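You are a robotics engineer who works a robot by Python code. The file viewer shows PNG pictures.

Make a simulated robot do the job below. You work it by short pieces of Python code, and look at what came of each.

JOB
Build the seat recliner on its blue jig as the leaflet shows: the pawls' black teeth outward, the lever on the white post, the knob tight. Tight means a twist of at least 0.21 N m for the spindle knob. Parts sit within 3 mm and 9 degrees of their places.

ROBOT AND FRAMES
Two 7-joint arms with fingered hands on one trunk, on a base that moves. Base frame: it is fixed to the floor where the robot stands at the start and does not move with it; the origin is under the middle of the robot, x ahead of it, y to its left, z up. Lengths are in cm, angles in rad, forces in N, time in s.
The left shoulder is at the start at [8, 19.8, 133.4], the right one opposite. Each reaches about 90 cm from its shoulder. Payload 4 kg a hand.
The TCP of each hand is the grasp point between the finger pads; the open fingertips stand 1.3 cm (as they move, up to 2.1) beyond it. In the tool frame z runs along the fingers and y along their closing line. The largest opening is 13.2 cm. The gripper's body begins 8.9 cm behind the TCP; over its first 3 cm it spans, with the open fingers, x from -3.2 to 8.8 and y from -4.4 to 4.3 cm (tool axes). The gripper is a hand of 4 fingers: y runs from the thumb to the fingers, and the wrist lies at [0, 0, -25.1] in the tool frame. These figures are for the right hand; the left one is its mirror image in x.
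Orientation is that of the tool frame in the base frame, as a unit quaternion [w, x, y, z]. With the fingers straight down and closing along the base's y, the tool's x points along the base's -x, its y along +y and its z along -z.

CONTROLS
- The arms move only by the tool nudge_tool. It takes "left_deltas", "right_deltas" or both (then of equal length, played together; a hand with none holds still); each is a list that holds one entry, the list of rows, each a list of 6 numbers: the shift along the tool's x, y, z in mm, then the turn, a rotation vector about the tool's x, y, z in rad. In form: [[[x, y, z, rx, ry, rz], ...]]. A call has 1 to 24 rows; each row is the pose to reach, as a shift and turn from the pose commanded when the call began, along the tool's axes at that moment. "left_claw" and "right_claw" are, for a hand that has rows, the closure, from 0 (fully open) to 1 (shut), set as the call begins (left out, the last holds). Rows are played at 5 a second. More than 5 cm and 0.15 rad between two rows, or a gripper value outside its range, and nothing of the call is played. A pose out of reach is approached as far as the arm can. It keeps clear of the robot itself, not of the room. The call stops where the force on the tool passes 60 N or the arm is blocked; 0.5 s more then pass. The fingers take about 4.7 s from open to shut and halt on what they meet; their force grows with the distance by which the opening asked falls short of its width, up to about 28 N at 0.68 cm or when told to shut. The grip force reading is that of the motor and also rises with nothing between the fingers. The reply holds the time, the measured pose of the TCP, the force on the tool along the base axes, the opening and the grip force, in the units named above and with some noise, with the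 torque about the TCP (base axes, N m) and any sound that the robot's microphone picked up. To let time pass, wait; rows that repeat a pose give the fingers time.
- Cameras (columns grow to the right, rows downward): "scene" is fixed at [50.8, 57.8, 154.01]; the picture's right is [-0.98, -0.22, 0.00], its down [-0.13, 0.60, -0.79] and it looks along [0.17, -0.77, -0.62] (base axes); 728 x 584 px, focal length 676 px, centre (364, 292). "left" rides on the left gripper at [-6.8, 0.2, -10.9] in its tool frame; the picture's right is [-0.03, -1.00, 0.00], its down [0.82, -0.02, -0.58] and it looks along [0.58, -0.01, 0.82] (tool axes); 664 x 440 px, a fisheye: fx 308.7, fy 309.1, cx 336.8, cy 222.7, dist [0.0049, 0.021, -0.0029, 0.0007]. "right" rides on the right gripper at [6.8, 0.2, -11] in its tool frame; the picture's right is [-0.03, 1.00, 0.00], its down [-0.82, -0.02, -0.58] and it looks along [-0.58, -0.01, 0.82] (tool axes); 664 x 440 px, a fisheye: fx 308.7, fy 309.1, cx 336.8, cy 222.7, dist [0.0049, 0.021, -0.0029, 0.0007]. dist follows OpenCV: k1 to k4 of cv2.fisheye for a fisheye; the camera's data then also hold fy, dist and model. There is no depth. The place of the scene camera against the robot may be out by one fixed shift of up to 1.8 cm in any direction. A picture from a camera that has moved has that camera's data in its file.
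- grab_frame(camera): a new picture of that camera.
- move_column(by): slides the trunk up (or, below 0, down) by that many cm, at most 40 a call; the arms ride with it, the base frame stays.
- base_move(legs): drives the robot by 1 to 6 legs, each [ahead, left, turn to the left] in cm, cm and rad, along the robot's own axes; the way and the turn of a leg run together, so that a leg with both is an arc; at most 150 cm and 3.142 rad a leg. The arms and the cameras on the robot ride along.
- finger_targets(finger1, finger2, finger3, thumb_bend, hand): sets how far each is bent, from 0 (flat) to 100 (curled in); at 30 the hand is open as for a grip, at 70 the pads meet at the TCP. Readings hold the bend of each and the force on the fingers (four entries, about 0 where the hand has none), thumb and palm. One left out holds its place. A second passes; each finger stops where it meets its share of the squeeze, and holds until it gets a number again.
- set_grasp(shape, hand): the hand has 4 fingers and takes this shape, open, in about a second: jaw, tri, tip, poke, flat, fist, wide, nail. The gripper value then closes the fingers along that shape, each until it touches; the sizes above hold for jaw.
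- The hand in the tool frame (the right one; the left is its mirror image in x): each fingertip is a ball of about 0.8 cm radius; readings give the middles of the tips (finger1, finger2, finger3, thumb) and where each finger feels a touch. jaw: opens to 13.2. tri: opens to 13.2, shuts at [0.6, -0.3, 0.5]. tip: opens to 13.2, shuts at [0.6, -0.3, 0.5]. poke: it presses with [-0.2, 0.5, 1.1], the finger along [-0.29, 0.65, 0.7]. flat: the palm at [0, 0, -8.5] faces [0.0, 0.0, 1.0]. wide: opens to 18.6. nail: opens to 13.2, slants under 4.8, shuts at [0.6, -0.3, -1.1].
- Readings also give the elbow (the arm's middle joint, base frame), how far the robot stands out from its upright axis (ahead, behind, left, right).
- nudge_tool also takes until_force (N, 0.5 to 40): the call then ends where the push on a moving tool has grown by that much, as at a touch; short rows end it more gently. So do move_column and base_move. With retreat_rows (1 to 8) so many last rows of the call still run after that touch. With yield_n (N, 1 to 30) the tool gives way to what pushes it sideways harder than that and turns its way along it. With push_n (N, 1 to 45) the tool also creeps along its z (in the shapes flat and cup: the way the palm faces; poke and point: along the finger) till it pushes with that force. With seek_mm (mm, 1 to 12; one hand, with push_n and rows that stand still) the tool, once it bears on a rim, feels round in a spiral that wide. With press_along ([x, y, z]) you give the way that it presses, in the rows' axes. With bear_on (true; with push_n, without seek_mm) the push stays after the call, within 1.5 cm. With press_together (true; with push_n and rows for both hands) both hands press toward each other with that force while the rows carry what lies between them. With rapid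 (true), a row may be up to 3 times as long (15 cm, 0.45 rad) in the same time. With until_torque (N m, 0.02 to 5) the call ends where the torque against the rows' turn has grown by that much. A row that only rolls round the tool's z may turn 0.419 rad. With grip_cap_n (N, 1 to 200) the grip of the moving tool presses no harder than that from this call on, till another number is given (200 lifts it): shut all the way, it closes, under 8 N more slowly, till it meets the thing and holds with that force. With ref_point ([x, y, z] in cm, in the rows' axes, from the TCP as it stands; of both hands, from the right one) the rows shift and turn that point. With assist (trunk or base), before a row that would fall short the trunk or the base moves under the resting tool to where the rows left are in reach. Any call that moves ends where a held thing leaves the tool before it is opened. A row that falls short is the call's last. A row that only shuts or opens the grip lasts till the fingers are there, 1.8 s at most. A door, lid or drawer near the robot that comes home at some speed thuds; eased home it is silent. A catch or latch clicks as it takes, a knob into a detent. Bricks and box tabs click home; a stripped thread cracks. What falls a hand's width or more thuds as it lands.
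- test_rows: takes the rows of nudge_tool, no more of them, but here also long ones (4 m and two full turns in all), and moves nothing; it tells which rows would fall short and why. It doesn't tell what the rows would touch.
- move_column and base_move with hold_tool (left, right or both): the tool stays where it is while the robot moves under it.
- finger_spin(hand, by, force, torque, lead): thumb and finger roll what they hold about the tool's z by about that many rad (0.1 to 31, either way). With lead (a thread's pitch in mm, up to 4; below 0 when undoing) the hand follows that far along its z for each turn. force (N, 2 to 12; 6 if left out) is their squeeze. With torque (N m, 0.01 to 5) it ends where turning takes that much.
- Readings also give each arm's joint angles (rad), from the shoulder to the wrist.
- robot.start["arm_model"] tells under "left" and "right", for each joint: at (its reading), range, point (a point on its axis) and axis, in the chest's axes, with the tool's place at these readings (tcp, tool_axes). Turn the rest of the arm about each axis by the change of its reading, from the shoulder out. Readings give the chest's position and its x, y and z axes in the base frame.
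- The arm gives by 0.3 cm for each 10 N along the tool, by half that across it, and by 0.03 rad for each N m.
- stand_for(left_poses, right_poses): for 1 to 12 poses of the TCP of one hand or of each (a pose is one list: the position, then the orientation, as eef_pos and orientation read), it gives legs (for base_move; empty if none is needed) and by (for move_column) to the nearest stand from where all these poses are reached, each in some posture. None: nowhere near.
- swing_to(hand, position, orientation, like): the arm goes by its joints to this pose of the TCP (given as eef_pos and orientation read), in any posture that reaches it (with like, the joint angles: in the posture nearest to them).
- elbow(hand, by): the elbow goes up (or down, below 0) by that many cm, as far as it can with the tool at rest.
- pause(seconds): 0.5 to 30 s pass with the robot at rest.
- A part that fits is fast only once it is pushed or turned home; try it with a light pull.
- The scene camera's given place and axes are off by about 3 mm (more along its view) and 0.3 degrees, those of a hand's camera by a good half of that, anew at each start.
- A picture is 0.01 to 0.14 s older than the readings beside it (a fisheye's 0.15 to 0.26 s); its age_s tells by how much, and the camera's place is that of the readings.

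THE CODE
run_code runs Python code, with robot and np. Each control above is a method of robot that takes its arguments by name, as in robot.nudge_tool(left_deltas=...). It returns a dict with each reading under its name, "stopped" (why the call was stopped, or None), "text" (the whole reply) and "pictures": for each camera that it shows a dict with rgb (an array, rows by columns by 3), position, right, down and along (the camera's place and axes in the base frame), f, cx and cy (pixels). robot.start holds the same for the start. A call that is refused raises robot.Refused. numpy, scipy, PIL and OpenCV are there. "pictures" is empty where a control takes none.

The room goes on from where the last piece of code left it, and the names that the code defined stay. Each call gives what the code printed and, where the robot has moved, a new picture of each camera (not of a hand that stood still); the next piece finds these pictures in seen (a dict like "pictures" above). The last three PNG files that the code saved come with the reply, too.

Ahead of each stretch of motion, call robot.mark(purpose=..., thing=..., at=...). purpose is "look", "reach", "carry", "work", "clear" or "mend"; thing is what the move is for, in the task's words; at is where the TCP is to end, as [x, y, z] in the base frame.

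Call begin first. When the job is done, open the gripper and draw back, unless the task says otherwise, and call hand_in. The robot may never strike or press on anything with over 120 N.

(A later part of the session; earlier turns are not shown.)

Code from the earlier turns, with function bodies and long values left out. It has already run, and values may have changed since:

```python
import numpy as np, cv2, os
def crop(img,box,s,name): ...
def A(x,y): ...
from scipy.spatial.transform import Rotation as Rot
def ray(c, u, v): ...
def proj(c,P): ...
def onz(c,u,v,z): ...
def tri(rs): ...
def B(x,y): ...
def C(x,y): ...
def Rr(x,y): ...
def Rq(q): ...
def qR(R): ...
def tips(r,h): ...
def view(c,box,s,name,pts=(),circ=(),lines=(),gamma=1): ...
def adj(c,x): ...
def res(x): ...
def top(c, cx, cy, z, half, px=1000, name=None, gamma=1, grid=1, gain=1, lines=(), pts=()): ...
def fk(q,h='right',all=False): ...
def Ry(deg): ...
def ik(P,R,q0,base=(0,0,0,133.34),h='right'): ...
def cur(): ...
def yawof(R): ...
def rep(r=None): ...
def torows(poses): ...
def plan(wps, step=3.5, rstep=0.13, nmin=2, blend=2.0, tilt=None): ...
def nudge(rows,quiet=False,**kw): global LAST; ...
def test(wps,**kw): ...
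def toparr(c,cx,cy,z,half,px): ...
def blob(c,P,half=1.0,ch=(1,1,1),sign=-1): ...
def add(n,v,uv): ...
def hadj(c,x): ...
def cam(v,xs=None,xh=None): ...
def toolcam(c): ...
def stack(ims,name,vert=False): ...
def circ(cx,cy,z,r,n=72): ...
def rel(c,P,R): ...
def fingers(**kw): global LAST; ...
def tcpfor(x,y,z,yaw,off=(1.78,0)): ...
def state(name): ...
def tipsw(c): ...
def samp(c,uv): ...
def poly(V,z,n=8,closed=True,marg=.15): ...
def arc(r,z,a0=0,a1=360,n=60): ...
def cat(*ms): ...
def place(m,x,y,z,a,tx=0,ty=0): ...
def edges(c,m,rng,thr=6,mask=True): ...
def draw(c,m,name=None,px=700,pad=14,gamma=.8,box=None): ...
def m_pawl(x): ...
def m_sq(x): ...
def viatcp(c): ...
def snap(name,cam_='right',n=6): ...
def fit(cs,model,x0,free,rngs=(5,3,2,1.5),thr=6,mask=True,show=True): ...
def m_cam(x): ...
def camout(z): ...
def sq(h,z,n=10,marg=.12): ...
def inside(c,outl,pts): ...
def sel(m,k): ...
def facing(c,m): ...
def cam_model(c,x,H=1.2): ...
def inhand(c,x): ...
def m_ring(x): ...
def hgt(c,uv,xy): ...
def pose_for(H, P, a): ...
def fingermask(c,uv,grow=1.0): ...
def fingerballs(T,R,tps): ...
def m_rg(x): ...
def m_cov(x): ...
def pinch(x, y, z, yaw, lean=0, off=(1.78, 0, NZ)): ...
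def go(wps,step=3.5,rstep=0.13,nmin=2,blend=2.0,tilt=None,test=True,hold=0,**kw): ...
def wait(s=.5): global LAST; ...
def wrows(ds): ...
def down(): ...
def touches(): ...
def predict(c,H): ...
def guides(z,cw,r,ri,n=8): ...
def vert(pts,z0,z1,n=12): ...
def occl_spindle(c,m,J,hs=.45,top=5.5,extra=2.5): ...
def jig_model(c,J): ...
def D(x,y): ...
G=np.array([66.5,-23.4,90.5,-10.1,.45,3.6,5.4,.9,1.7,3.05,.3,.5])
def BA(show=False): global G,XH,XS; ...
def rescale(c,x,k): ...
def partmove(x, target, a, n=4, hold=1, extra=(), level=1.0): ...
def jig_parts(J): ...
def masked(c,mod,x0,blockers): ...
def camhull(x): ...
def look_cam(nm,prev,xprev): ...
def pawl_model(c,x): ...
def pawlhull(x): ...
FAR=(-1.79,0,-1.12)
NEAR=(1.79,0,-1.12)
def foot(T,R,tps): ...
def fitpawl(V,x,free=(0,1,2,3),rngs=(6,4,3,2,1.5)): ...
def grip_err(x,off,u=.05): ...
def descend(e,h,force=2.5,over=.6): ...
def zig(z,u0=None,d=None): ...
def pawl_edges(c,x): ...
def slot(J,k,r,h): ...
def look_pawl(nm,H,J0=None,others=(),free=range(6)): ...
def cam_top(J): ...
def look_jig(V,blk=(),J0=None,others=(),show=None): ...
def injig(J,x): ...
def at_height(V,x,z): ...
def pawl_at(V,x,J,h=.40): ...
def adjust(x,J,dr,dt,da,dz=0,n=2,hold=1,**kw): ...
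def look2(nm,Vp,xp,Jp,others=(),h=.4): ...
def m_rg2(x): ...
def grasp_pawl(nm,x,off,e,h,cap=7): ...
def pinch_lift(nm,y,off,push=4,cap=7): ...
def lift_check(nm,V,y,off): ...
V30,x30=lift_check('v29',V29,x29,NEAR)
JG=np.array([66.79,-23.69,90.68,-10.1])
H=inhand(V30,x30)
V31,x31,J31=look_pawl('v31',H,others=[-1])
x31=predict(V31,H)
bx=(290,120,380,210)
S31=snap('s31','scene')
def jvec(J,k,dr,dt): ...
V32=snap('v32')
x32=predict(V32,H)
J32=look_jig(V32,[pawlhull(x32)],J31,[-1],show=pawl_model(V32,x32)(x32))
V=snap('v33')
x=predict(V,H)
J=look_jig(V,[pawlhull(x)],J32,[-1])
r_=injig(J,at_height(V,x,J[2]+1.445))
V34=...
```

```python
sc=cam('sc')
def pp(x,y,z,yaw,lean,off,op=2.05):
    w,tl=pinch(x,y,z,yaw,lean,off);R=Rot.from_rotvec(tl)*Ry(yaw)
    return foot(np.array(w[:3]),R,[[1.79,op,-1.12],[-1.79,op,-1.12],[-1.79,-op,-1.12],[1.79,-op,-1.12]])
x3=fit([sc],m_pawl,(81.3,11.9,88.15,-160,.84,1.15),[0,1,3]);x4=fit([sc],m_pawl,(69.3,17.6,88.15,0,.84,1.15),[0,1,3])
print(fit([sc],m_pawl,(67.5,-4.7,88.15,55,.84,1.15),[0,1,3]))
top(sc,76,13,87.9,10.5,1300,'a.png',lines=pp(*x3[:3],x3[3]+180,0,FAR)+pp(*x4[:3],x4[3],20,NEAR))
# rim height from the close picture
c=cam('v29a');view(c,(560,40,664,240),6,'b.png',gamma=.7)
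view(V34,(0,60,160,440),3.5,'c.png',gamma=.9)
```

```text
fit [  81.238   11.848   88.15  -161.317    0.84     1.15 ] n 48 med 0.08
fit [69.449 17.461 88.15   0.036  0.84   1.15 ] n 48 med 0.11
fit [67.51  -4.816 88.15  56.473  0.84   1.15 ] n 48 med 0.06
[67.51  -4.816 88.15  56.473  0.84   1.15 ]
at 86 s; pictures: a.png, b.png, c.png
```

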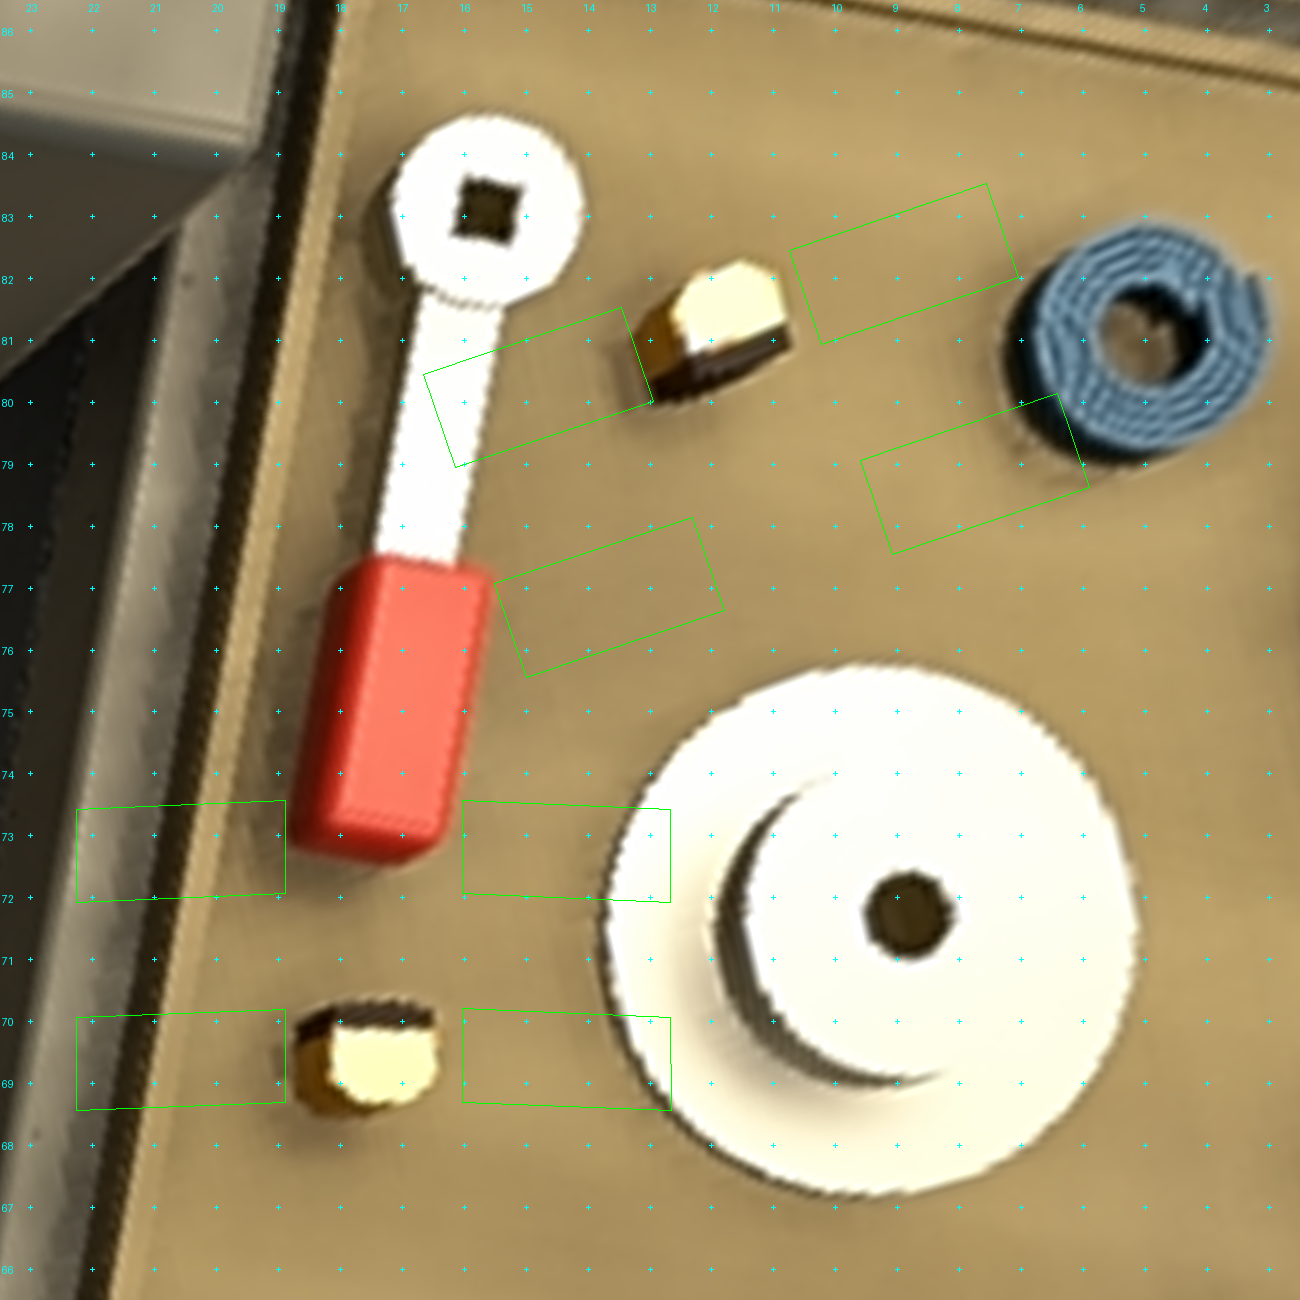

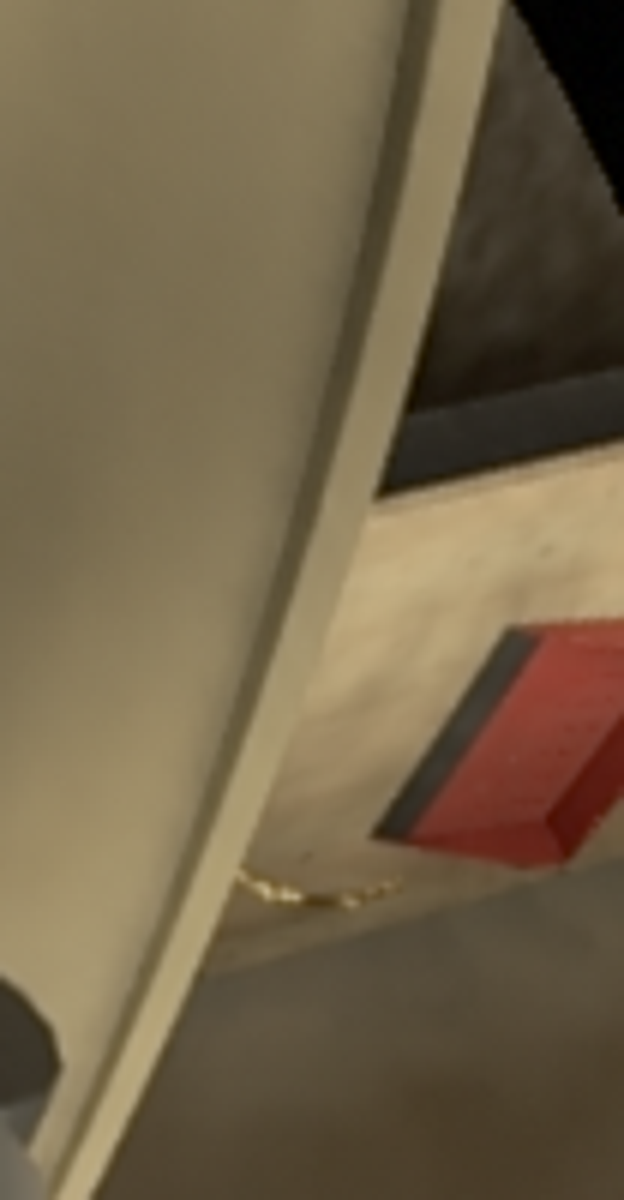

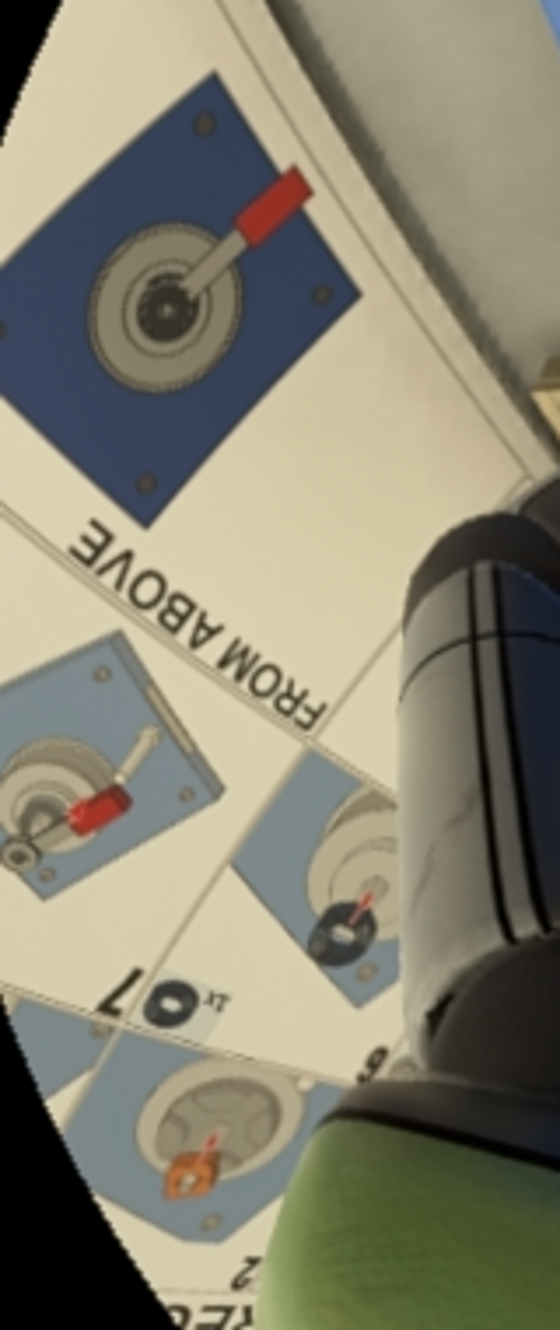

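```python
w,tl=pinch(69.5,17.6,89.7,0,22,NEAR);print(w)
robot.mark(purpose='reach',thing='pawl',at=w[:2]+[87.4])
go([[69.5,-8,96,78],[71.3,14,93,6],w],tilt=tl,blend=3,step=3,hold=1)
V35=snap('v35');x35=fitpawl(V35,[69.45,17.6,87.95,0,0,0],(0,1,3),rngs=(8,5,3,2,1.5));x35b=fitpawl(V35,x35)
print(grip_err(x35,NEAR),grip_err(x35b,NEAR))
top(V35,72,17,87.9,7,900,'a.png',lines=foot(*cur(),V35['tips']));draw(V35,pawl_model(V35,x35)(x35),'b.png',pad=30,px=500)
S35=snap('s35','scene');view(S35,(345,235,420,305),14,'c.png',gamma=.6)
```

```text
[71.57921848430037, 17.6, 89.33209988509968, 0.0]
t 89.2 stop: None | pos [71.67, 17.73, 89.26] yaw -0.1 z [ 0.373 -0.    -0.928] F [-0.5, 1.1, 0.1] M [0.01, 0.03, -0.04] w 2.52 g 0.0
   tips [[1.78, 2.14, -1.14], [-1.75, 2.03, -1.1], [-1.78, -2.11, -1.15], [1.81, -2.16, -1.05]] ff [0.0, 0.1, 0.0, 0.1, 0.1, 0.0] q [-0.185, -0.106, 0.55, 1.442, 2.285, 1.925, 1.583]
   >> right joints allow a turn about the tool's z of: [1.396, -4.712]
fit [ 69.142  17.971  87.95  -17.677   0.      0.   ] n 48 med 0.43
fit [ 69.583  17.946  87.444 -16.612   0.      0.   ] n 50 med 0.36
[-0.402  0.222 -1.681] [ 0.04   0.197 -2.187]
at 89 s; pictures: scene, right, a.png, b.png, c.png
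```

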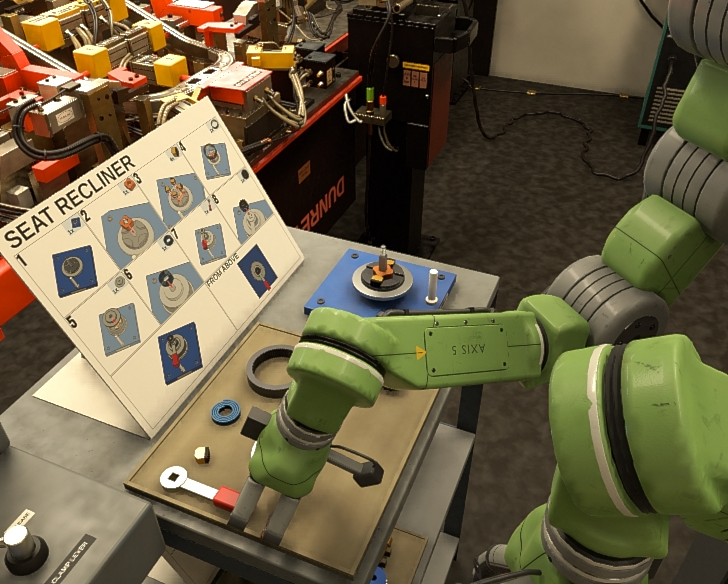

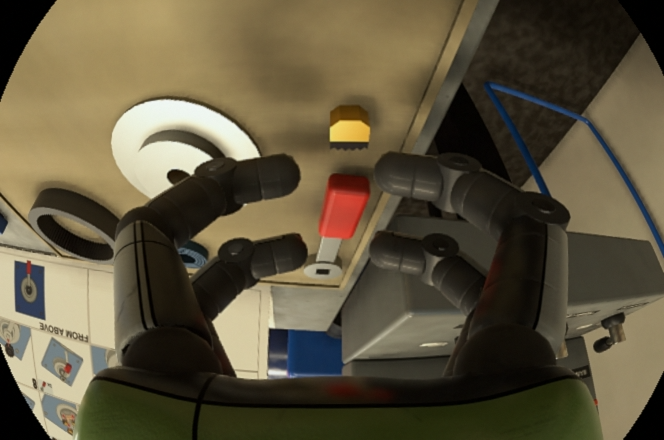

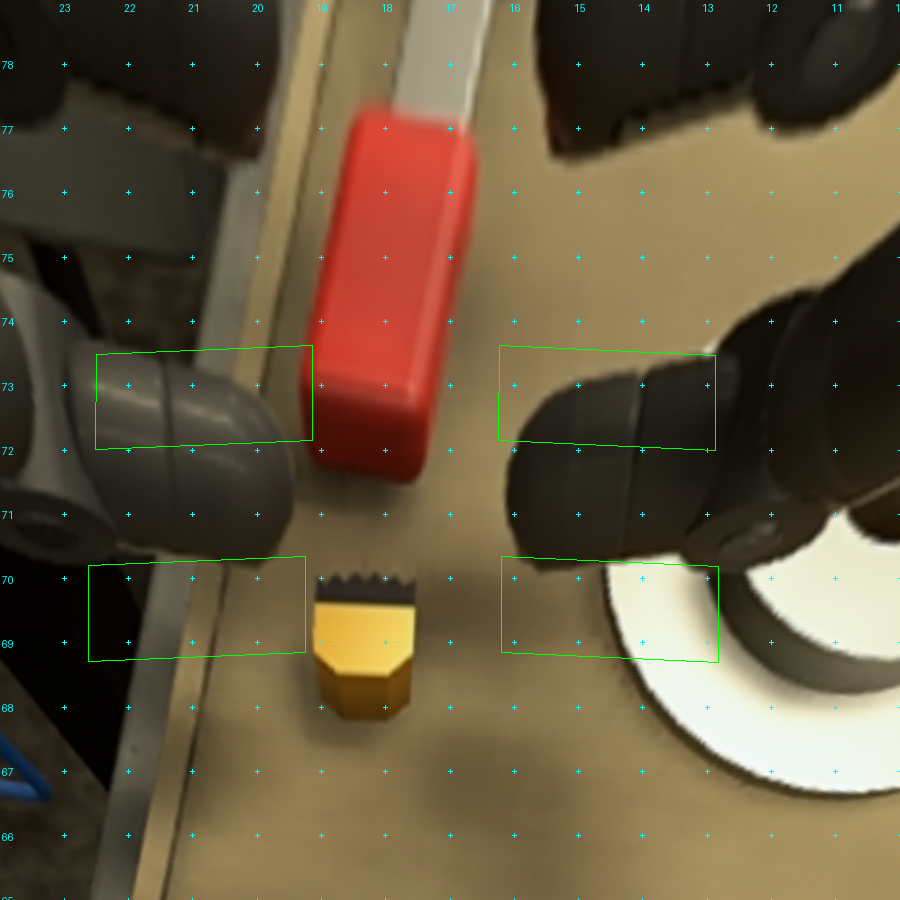

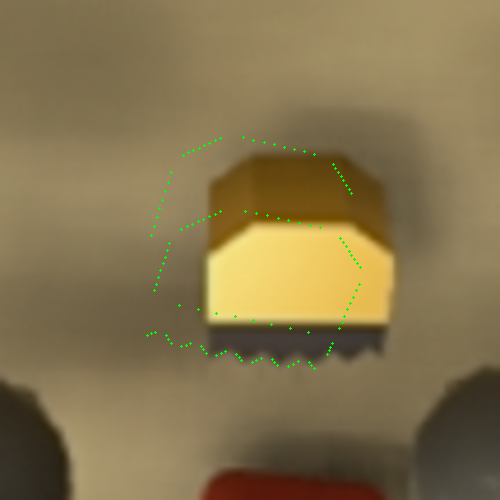

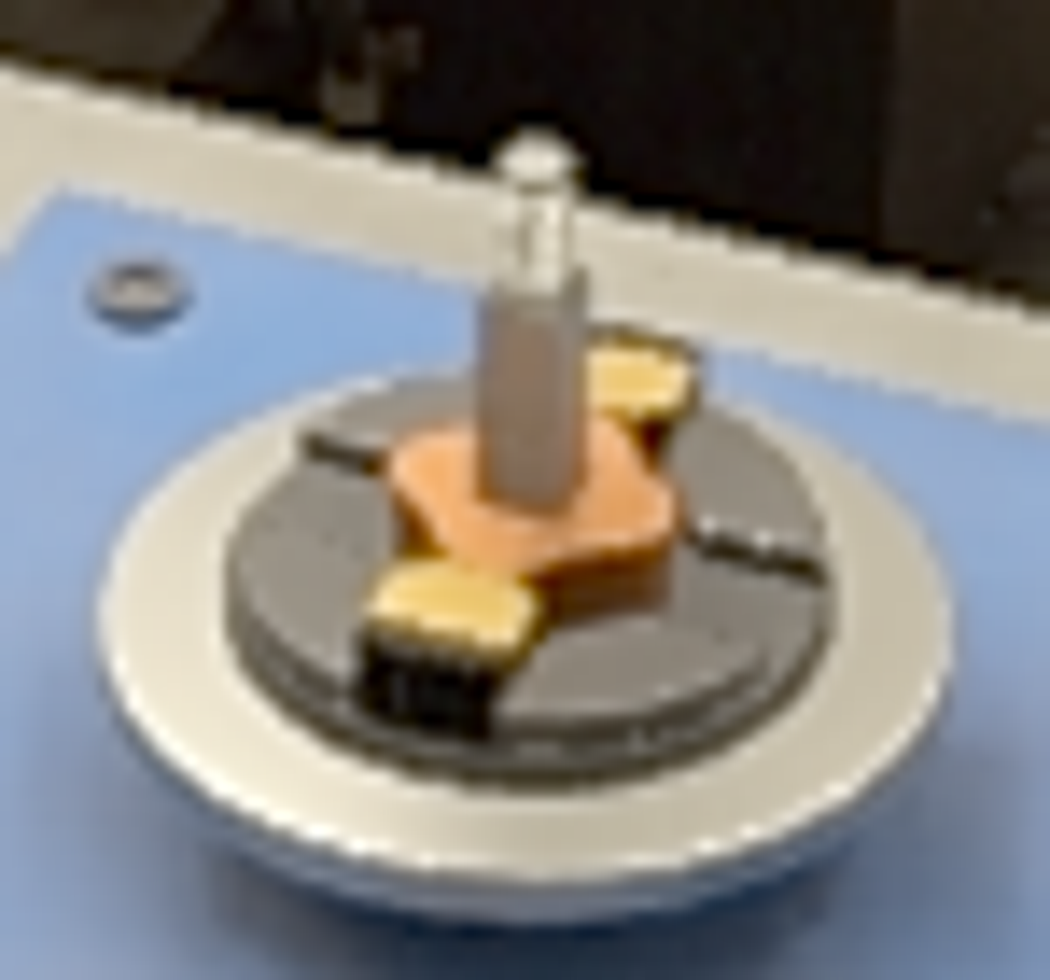

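```python
print(fitpawl(V35,[69.25,18.33,87.95,0,0,0]))
wait(.5)
V35=snap('v35')
def findpawl(V,x):
    x=np.array(x,float);best=None
    for dx in(-.4,0,.4):
        for dy in(-.6,-.3,0,.3,.6):
            y=x+[dx,dy,0,0,0,0];mod=pawl_model(V,y);y=fit([V],mod,y,[0,1],rngs=(5,3,2),show=False)
            e,n,ok=edges(V,mod(y),1.5);sc_=(ok&(np.abs(((proj(V,mod(y)[0])-e)*n).sum(1))<.8)).sum()
            if best is None or sc_>best[0]:best=(sc_,y)
    return fitpawl(V,best[1],rngs=(2,2,2,1.5))
x35=findpawl(V35,[69.35,17.9,87.95,0,0,0]);print(grip_err(x35,NEAR));draw(V35,pawl_model(V35,x35)(x35),'b.png',pad=30,px=500)
```

```text
fit [69.617 18.357 87.473 -1.887  0.     0.   ] n 110 med 0.13
[69.617 18.357 87.473 -1.887  0.     0.   ]
t 89.7 stop: None | pos [71.64, 17.69, 89.29] yaw 0.2 z [ 0.371  0.005 -0.929] F [0.4, 0.5, 0.1] M [-0.02, 0.04, -0.03] w 2.52 g 0.0
   tips [[1.78, 2.14, -1.14], [-1.75, 2.03, -1.1], [-1.78, -2.11, -1.15], [1.81, -2.16, -1.05]] ff [0.1, 0.1, 0.0, 0.0, 0.1, 0.0] q [-0.183, -0.108, 0.552, 1.445, 2.288, 1.922, 1.581]
   >> left_mean force: [0.15, 0.0, -0.07]
   >> right_mean force: [0.02, -0.17, -0.17]
fit [69.556 17.841 88.026 -0.505  0.     0.   ] n 109 med 0.17
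[ 0.044  0.162 -1.64 ]
at 90 s; pictures: scene, b.png
```

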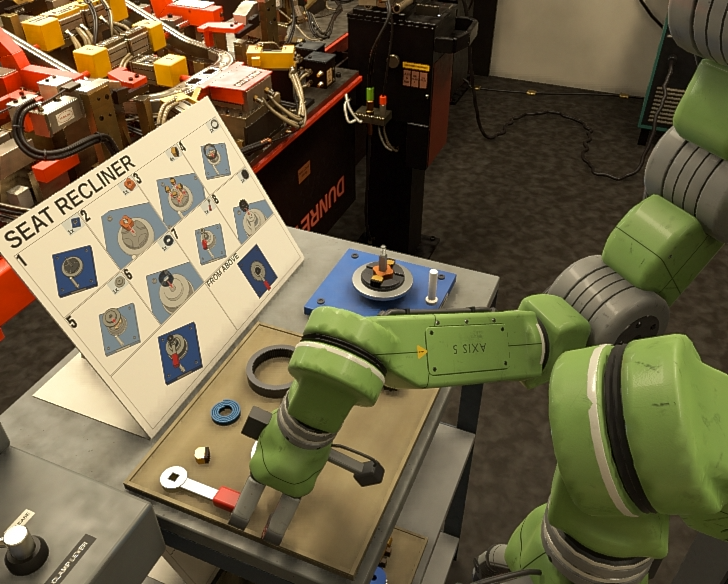

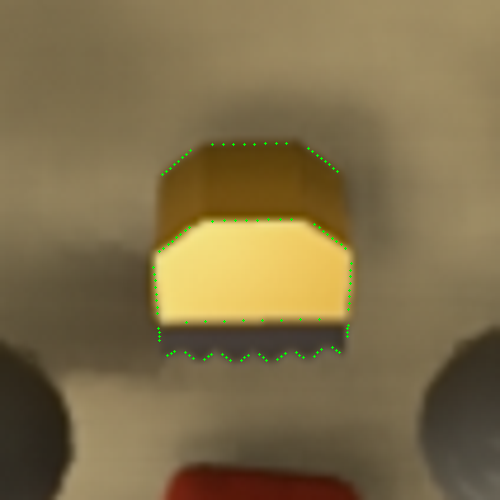

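```python
descend((.02,.16),1.85)
V36=snap('v36');x36=findpawl(V36,x35);print(grip_err(x36,NEAR),touches())
g=grip_err(x36,NEAR)
if g[2]>.12 and np.hypot(*g[:2])<.3:
    V36,x36=pinch_lift('v36',x36,NEAR);print(touches())
draw(V36,pawl_model(V36,x36)(x36),'b.png',pad=30,px=500)
```

```text
t 92.1 stop: stopped in row 9 (right hand): the force on the tool changed by as much as was asked; the commanded pose now lies on the row's line, as far along as the tool got | pos [71.45, 17.78, 87.56] yaw 0.4 z [ 0.371  0.007 -0.929] F [0.3, 0.2, 1.8] M [-0.03, 0.04, 0.02] w 2.61 g 0.0
   tips [[1.78, 2.14, -1.14], [-1.75, 2.03, -1.1], [-1.78, -2.11, -1.15], [1.81, -2.16, -1.05]] ff [0.9, 0.0, 0.1, 0.1, 1.2, 0.0] q [-0.185, -0.096, 0.508, 1.424, 2.321, 1.854, 1.628]
   >> right_touch: [[2.31, 1.68, -0.31], -, -, [2.23, -1.55, -0.27]]
   >> right joints allow a turn about the tool's z of: [1.396, -4.712]
   >> stopped in row 9 (right hand): the force on the tool changed by as much as was asked; the commanded pose now lies on the row's line, as far along as the tool got
fit [69.414 17.819 88.156 -0.676  0.     0.   ] n 110 med 0.18
[0.092 0.055 0.22 ] [array([69.18, 19.45, 87.  ]), None, None, array([69.29, 16.22, 86.98])]
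t 94.9 stop: None | pos [71.54, 17.69, 87.35] yaw 0.2 z [ 0.371  0.005 -0.929] F [0.7, -0.8, 4.2] M [0.0, 0.09, 0.05] w 0.67 g 7.0
   tips [[1.82, 1.32, -1.25], [-1.88, 0.41, -1.16], [-1.84, -0.61, -1.13], [1.78, -1.37, -1.23]] ff [6.5, 0.1, 0.0, 0.1, 9.3, 0.1] q [-0.185, -0.096, 0.506, 1.424, 2.323, 1.848, 1.63]
   >> left_mean force: [-0.08, 0.01, -0.27]
   >> right_mean force: [0.42, -1.14, 3.95]
   >> right_touch: [[2.0, 0.81, -1.08], -, -, [1.97, -0.93, -0.93]]
   >> right joints allow a turn about the tool's z of: [1.396, -4.712]
fit [69.485 17.693 88.108 -0.64   0.     0.   ] n 69 med 0.15
inhand [ 1.627  0.015 -1.467] [0.073 0.013 0.383]
[array([69.28, 18.49, 87.61]), None, None, array([69.37, 16.75, 87.48])]
at 95 s; pictures: scene, right, b.png
```

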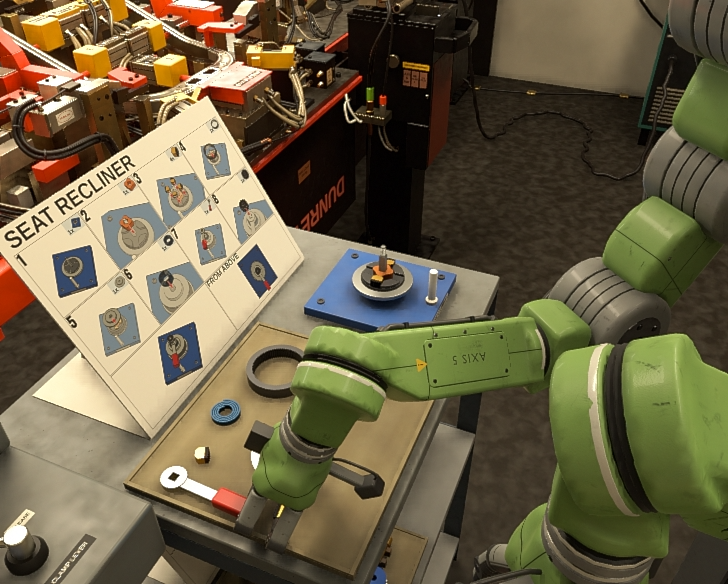

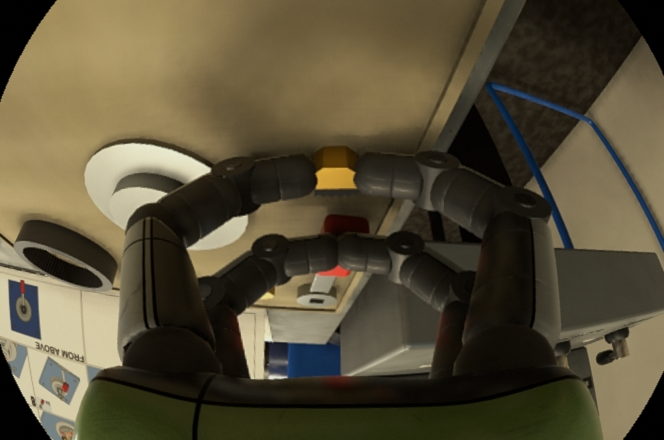

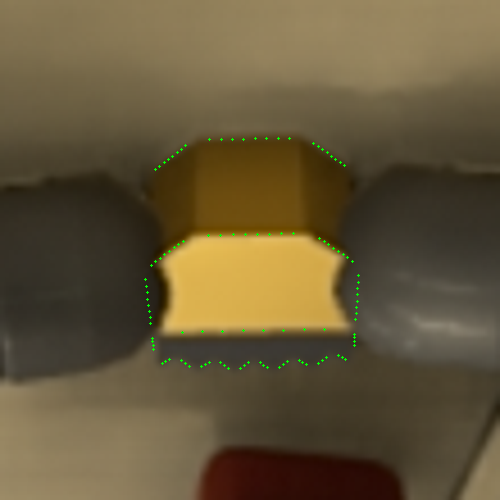

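```python
robot.mark(purpose='carry',thing='pawl',at=[71.2,-24.5,91.6])
V37,x37=lift_check('v36',V36,x36,NEAR);g=grip_err(x37,NEAR)
if g[2]>.22 and np.abs(x37[4:]).max()<5:
    H=inhand(V37,x37);ws=[]
    for r_,t_,h_ in((5,10,3),(4.6,.3,2.9),(2.7,0,1.7)):
        P,a=slot(JG,0,r_,h_);w,tl=pose_for(H,P+jvec(JG,0,0,t_),a);ws.append(w)
    P0,_=cur();go([[P0[0]+.3,P0[1]-4,92,0]]+ws,tilt=tl,blend=2,step=2.5,hold=3)
    V38=snap('v38');x38=predict(V38,H);J38=look_jig(V38,[pawlhull(x38)],JG,[-1,1],show=pawl_model(V38,x38)(x38));print(injig(J38,x38))
    stack([draw(V37,pawl_model(V37,x37)(x37),box=bx,px=600),draw(V38,pawl_model(V38,x38)(x38),box=bx,px=600)],'b.png')
```

```text
t 96.0 stop: None | pos [71.54, 17.98, 89.0] yaw 0.1 z [ 0.377  0.002 -0.926] F [0.1, -0.1, 0.9] M [-0.01, 0.0, 0.01] w 0.54 g 3.0
   tips [[1.87, 1.47, -1.12], [-1.85, 0.62, -1.11], [-1.8, -0.69, -1.06], [1.8, -1.48, -1.16]] ff [3.7, 0.0, 0.0, 0.0, 3.5, 0.0] q [-0.187, -0.103, 0.539, 1.442, 2.293, 1.909, 1.592]
   >> right_touch: [[1.79, 0.8, -1.11], -, -, [1.71, -0.79, -1.02]]
   >> right joints allow a turn about the tool's z of: [1.396, -4.712]
fit [69.408 17.946 89.727  1.82   3.601  0.896] n 74 med 0.12
inhand [ 1.7   -0.028 -1.477] [-0.002 -0.027  0.364]
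t 100.9 stop: None | pos [71.54, -24.91, 92.82] yaw -11.0 z [ 0.369 -0.136 -0.92 ] F [0.7, -0.4, 0.4] M [-0.02, 0.01, -0.01] w 0.57 g 3.0
   tips [[1.87, 1.47, -1.12], [-1.85, 0.62, -1.11], [-1.8, -0.69, -1.06], [1.76, -1.47, -1.1]] ff [3.8, 0.0, 0.0, 0.0, 3.9, 0.0] q [0.942, -0.298, 0.674, 1.623, 2.546, 1.95, 0.684]
   >> left_mean force: [0.23, 0.09, -0.2]
   >> right_mean force: [0.02, -0.22, -0.22]
   >> right_touch: [[1.87, 0.83, -1.09], -, -, [1.81, -0.77, -1.07]]
   >> right joints allow a turn about the tool's z of: [2.269, -3.665]
fit [ 66.928 -23.557  90.612 -10.067] n 158 med 0.34
{'top': array([ 2.638, -0.447,  2.908]), 'bottom': array([ 2.636, -0.449,  1.863]), 'ang': np.float64(0.0), 'tilt': array([-0.1,  0.2,  0. ])}
at 101 s; pictures: scene, right, a.png, b.png
```

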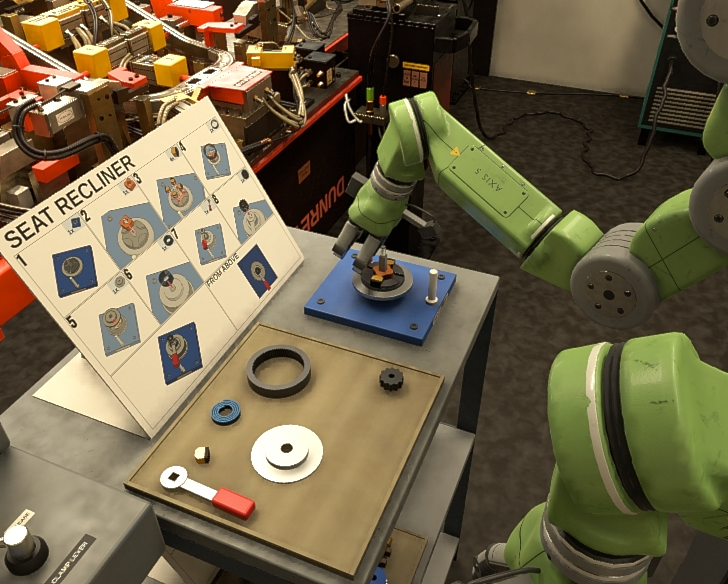

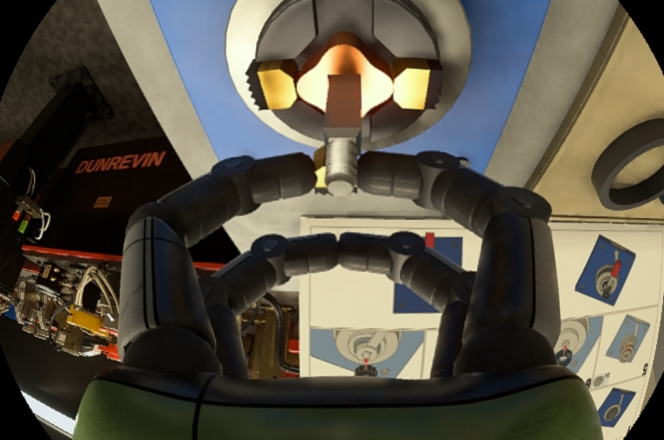

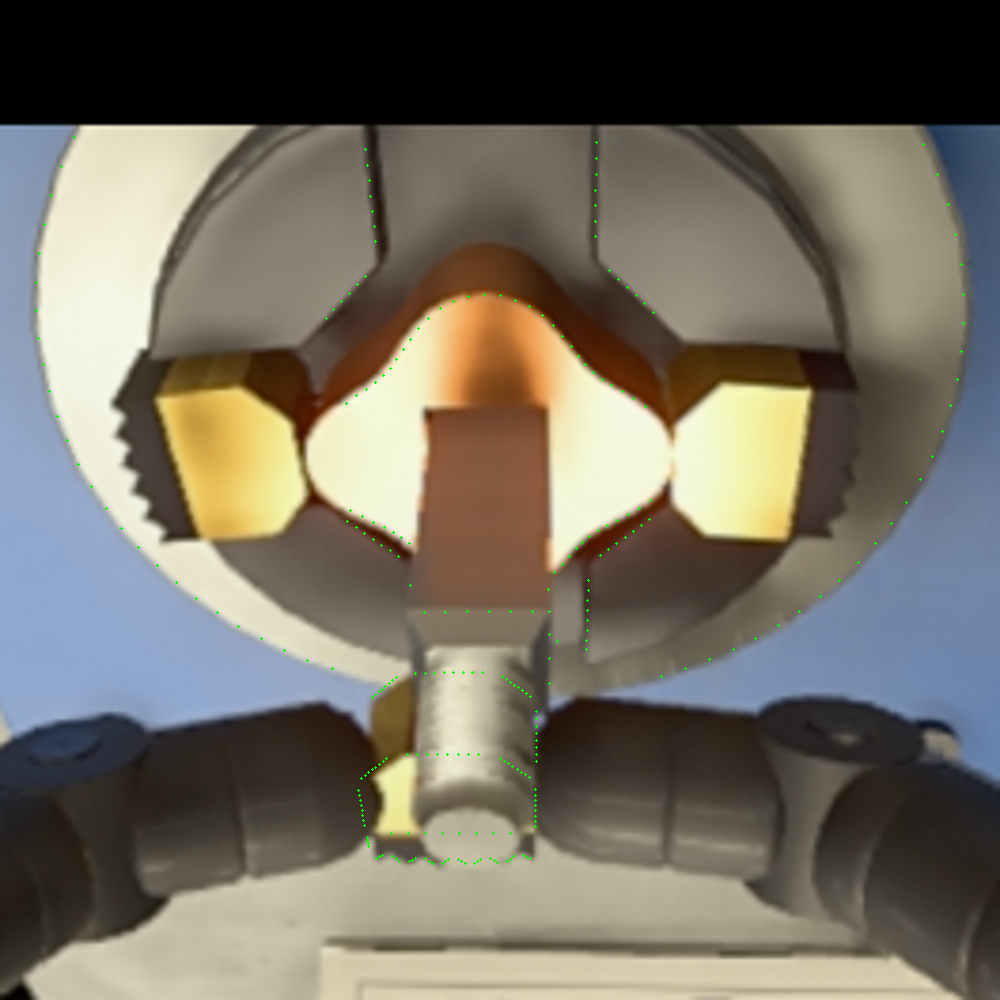

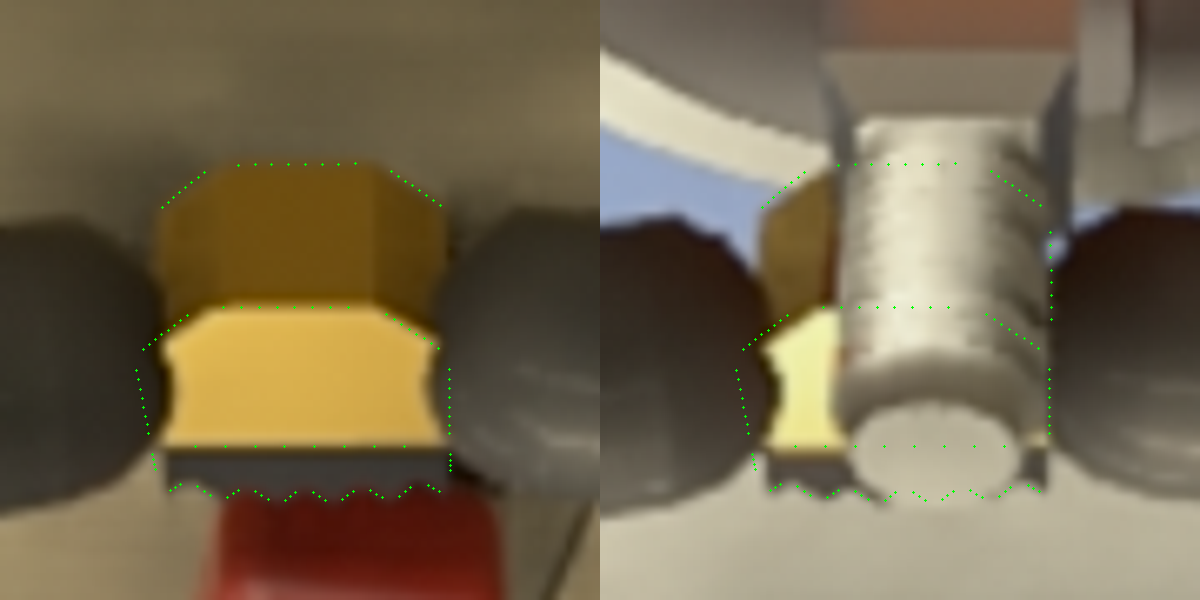

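```python
x37=fitpawl(V37,predict(V37,inhand(V36,x36)),(0,1,2,3),rngs=(2,2,2,1.5,1));x37b=fitpawl(V37,x37,range(6),rngs=(1,1,1,1));H=inhand(V37,x37);print(H[0])
x38=predict(V38,H);print(injig(J38,x38))
for k in(-1,1):
    y=np.r_[slot(J38,k,2.43,0)[0],J38[3]+90*k,0,0];print(k,injig(J38,fitpawl(V38,y,(0,1,2,3),rngs=(2,2,2,1.5))))
stack([draw(V37,pawl_model(V37,x37)(x37),box=bx,px=600),draw(V38,pawl_model(V38,x38)(x38),box=bx,px=600)],'c.png')
P,a=slot(J38,0,2.46,1.25)
nudge(partmove(x38,P,a,n=3,hold=2))
V39=snap('v39');x39=predict(V39,H);J39=look_jig(V39,[pawlhull(x39)],J38,[-1,1],show=pawl_model(V39,x39)(x39));print(injig(J39,x39))
```

```text
fit [69.412 17.991 89.715 -1.833 -0.09  -0.359] n 74 med 0.19
fit [69.412 17.959 89.724  0.694  2.591  0.883] n 75 med 0.10
[ 1.701  0.018 -1.464]
{'top': array([ 2.644, -0.403,  2.893]), 'bottom': array([ 2.662, -0.472,  1.851]), 'ang': np.float64(-3.6), 'tilt': array([-3.8, -1. ,  0. ])}
fit [ 66.462 -26.002  91.649 -98.076   0.      0.   ] n 105 med 0.21
-1 {'top': array([ 2.489, -0.031,  1.037]), 'bottom': array([ 2.489, -0.031, -0.008]), 'ang': np.float64(2.0), 'tilt': array([0., 0., 0.])}
fit [ 67.314 -21.22   91.721  82.412   0.      0.   ] n 96 med 0.30
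1 {'top': array([2.369, 0.028, 1.109]), 'bottom': array([2.369, 0.028, 0.064]), 'ang': np.float64(2.5), 'tilt': array([0., 0., 0.])}
t 101.9 stop: None | pos [71.37, -24.18, 92.15] yaw -8.4 z [ 0.369 -0.047 -0.928] F [-0.3, -0.2, 0.5] M [-0.01, 0.0, 0.0] w 0.57 g 3.4
   tips [[1.87, 1.47, -1.12], [-1.85, 0.62, -1.11], [-1.8, -0.69, -1.06], [1.76, -1.47, -1.1]] ff [3.9, 0.0, 0.0, 0.0, 4.0, 0.0] q [0.986, -0.283, 0.674, 1.592, 2.62, 1.988, 0.597]
   >> left_mean force: [-0.16, 0.6, 0.01]
   >> right_mean force: [0.05, 0.16, 0.15]
   >> right_touch: [[1.74, 0.81, -1.13], -, -, [1.77, -0.77, -1.08]]
   >> right joints allow a turn about the tool's z of: [2.443, -3.665]
fit [ 66.738 -23.478  90.706 -10.979] n 149 med 0.27
{'top': array([2.559, 0.107, 2.17 ]), 'bottom': array([2.559, 0.112, 1.125]), 'ang': np.float64(0.7), 'tilt': array([ 0.3, -0. ,  0. ])}
at 102 s; pictures: scene, right, c.png, a.png
```

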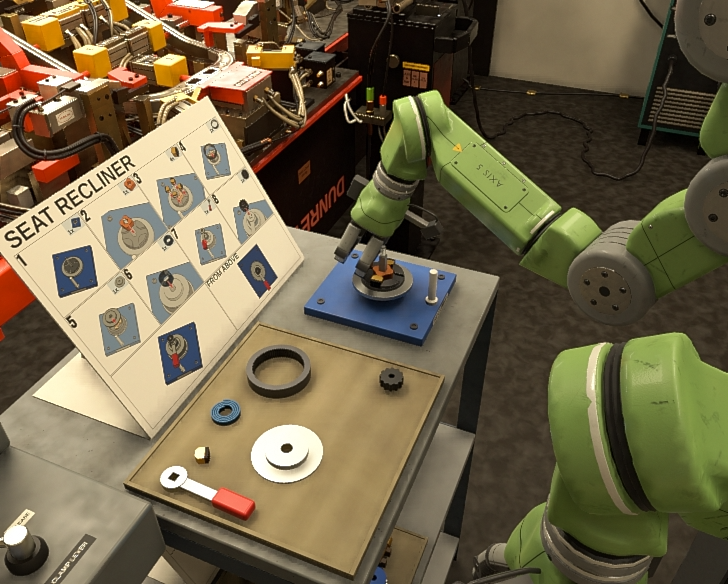

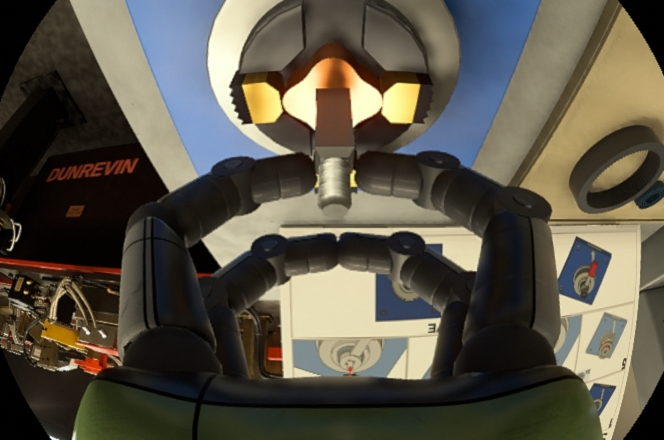

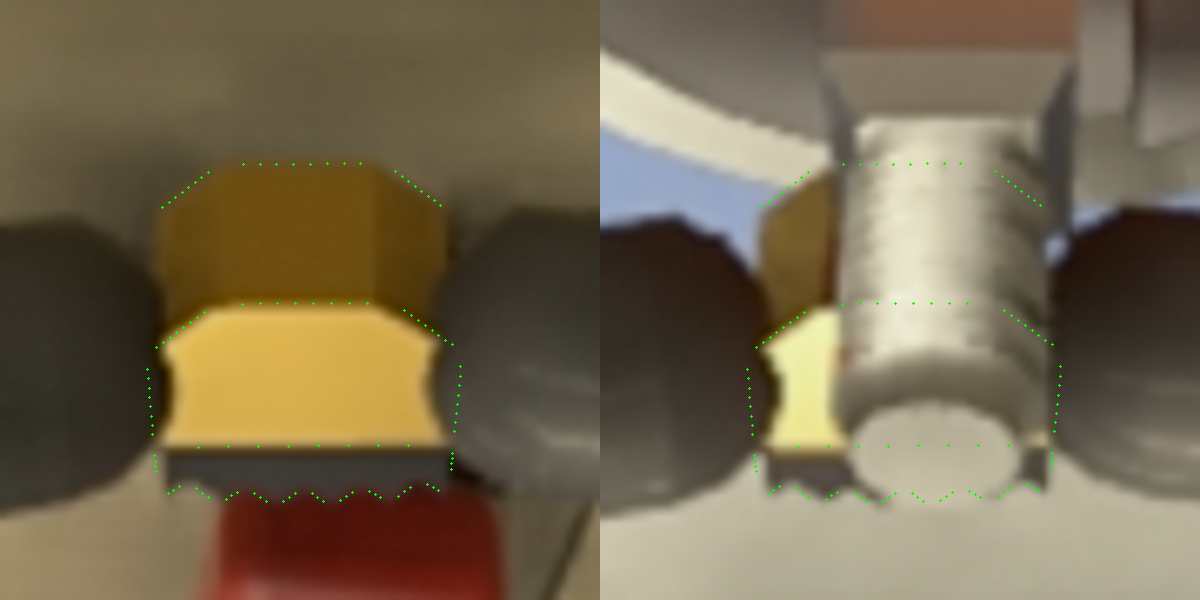

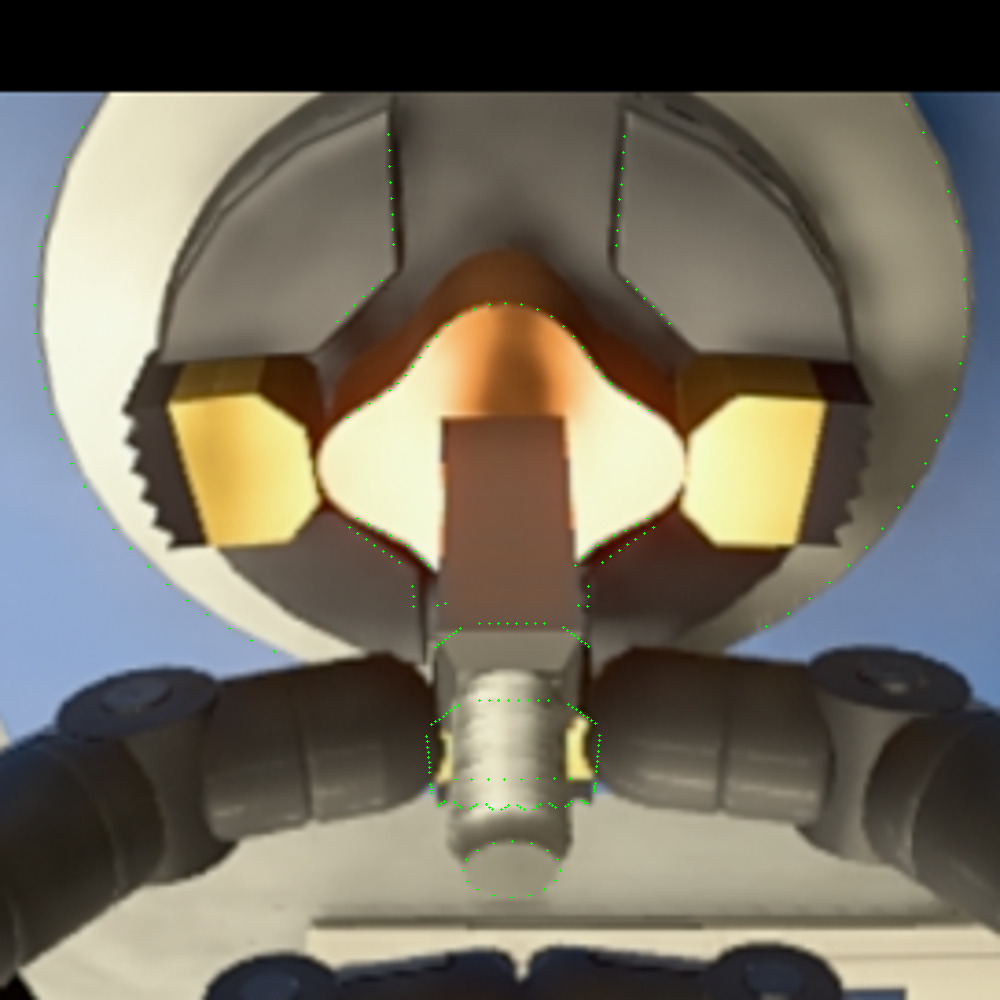

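```python
def jig_model(c,J):
    ps=jig_parts(J);ps['ve']=vert([(G[4],G[4]),(-G[4],G[4]),(-G[4],-G[4]),(G[4],-G[4])],1.3,G[5]-.2);W={k:place(m,*J[:4]) for k,m in ps.items()};K={}
    for k in('fl','gd'):K[k]=occl_spindle(c,W[k],J)
    K['pl']=occl_spindle(c,W['pl'],J)&(facing(c,W['pl'])<-.25)
    K['gb']=occl_spindle(c,W['gb'],J)&(facing(c,W['gb'])>.25)
    K['sh']=facing(c,W['sh'])>0.1;K['sb']=np.zeros(24,bool)
    d=W['ve'][0][::12,:2]-c['position'][:2];m=d.mean(0);an=np.arctan2(m[0]*d[:,1]-m[1]*d[:,0],d@m);K['ve']=np.repeat((an==an.max())|(an==an.min()),12);K['tp']=np.ones(16,bool)
    M_=cat(*[sel(m,K[k]) for k,m in ps.items()])
    return lambda y:place(M_,*y[:4])
def look_jig(V,blk=(),J0=None,others=(),show=None,free=(0,1,2)):
    J=np.array(JG if J0 is None else J0,float);J[3]=-10.15
    for rn,fr in(((9,7,5),[0,1]),((5,4,3,2,1.5,1.5),free)):
        ob=list(blk)+[pawlhull(np.r_[slot(J,k,2.43,0)[0],J[3]+90*k,0,0]) for k in others]
        jm=masked(V,jig_model(V,J),J,ob+[camhull(np.r_[J[:2],J[2]+1.03,J[3],0,0])])
        ct=cam_top(J);ct=sel(ct,occl_spindle(V,place(ct,*J),J));cm=masked(V,lambda y:place(ct,*y[:4]),J,ob)
        mod=lambda y:cat(jm(y),cm(y))
        J=fit([V],mod,J,fr,rngs=rn,thr=4,show=len(rn)>3)
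    m=mod(J);m=sel(m,fingermask(V,proj(V,m[0])))
    draw(V,m if show is None else cat(m,show),'a.png',px=1000,pad=10);return J
J39=look_jig(V39,[],J39,[-1,1],show=pawl_model(V39,x39)(x39));print(injig(J39,x39))
```

```text
fit [ 66.792 -23.454  90.626 -10.15 ] n 169 med 0.56
{'top': array([2.512, 0.037, 2.251]), 'bottom': array([2.512, 0.042, 1.206]), 'ang': np.float64(-0.1), 'tilt': array([ 0.3, -0. ,  0. ])}
at 102 s; pictures: a.png
```

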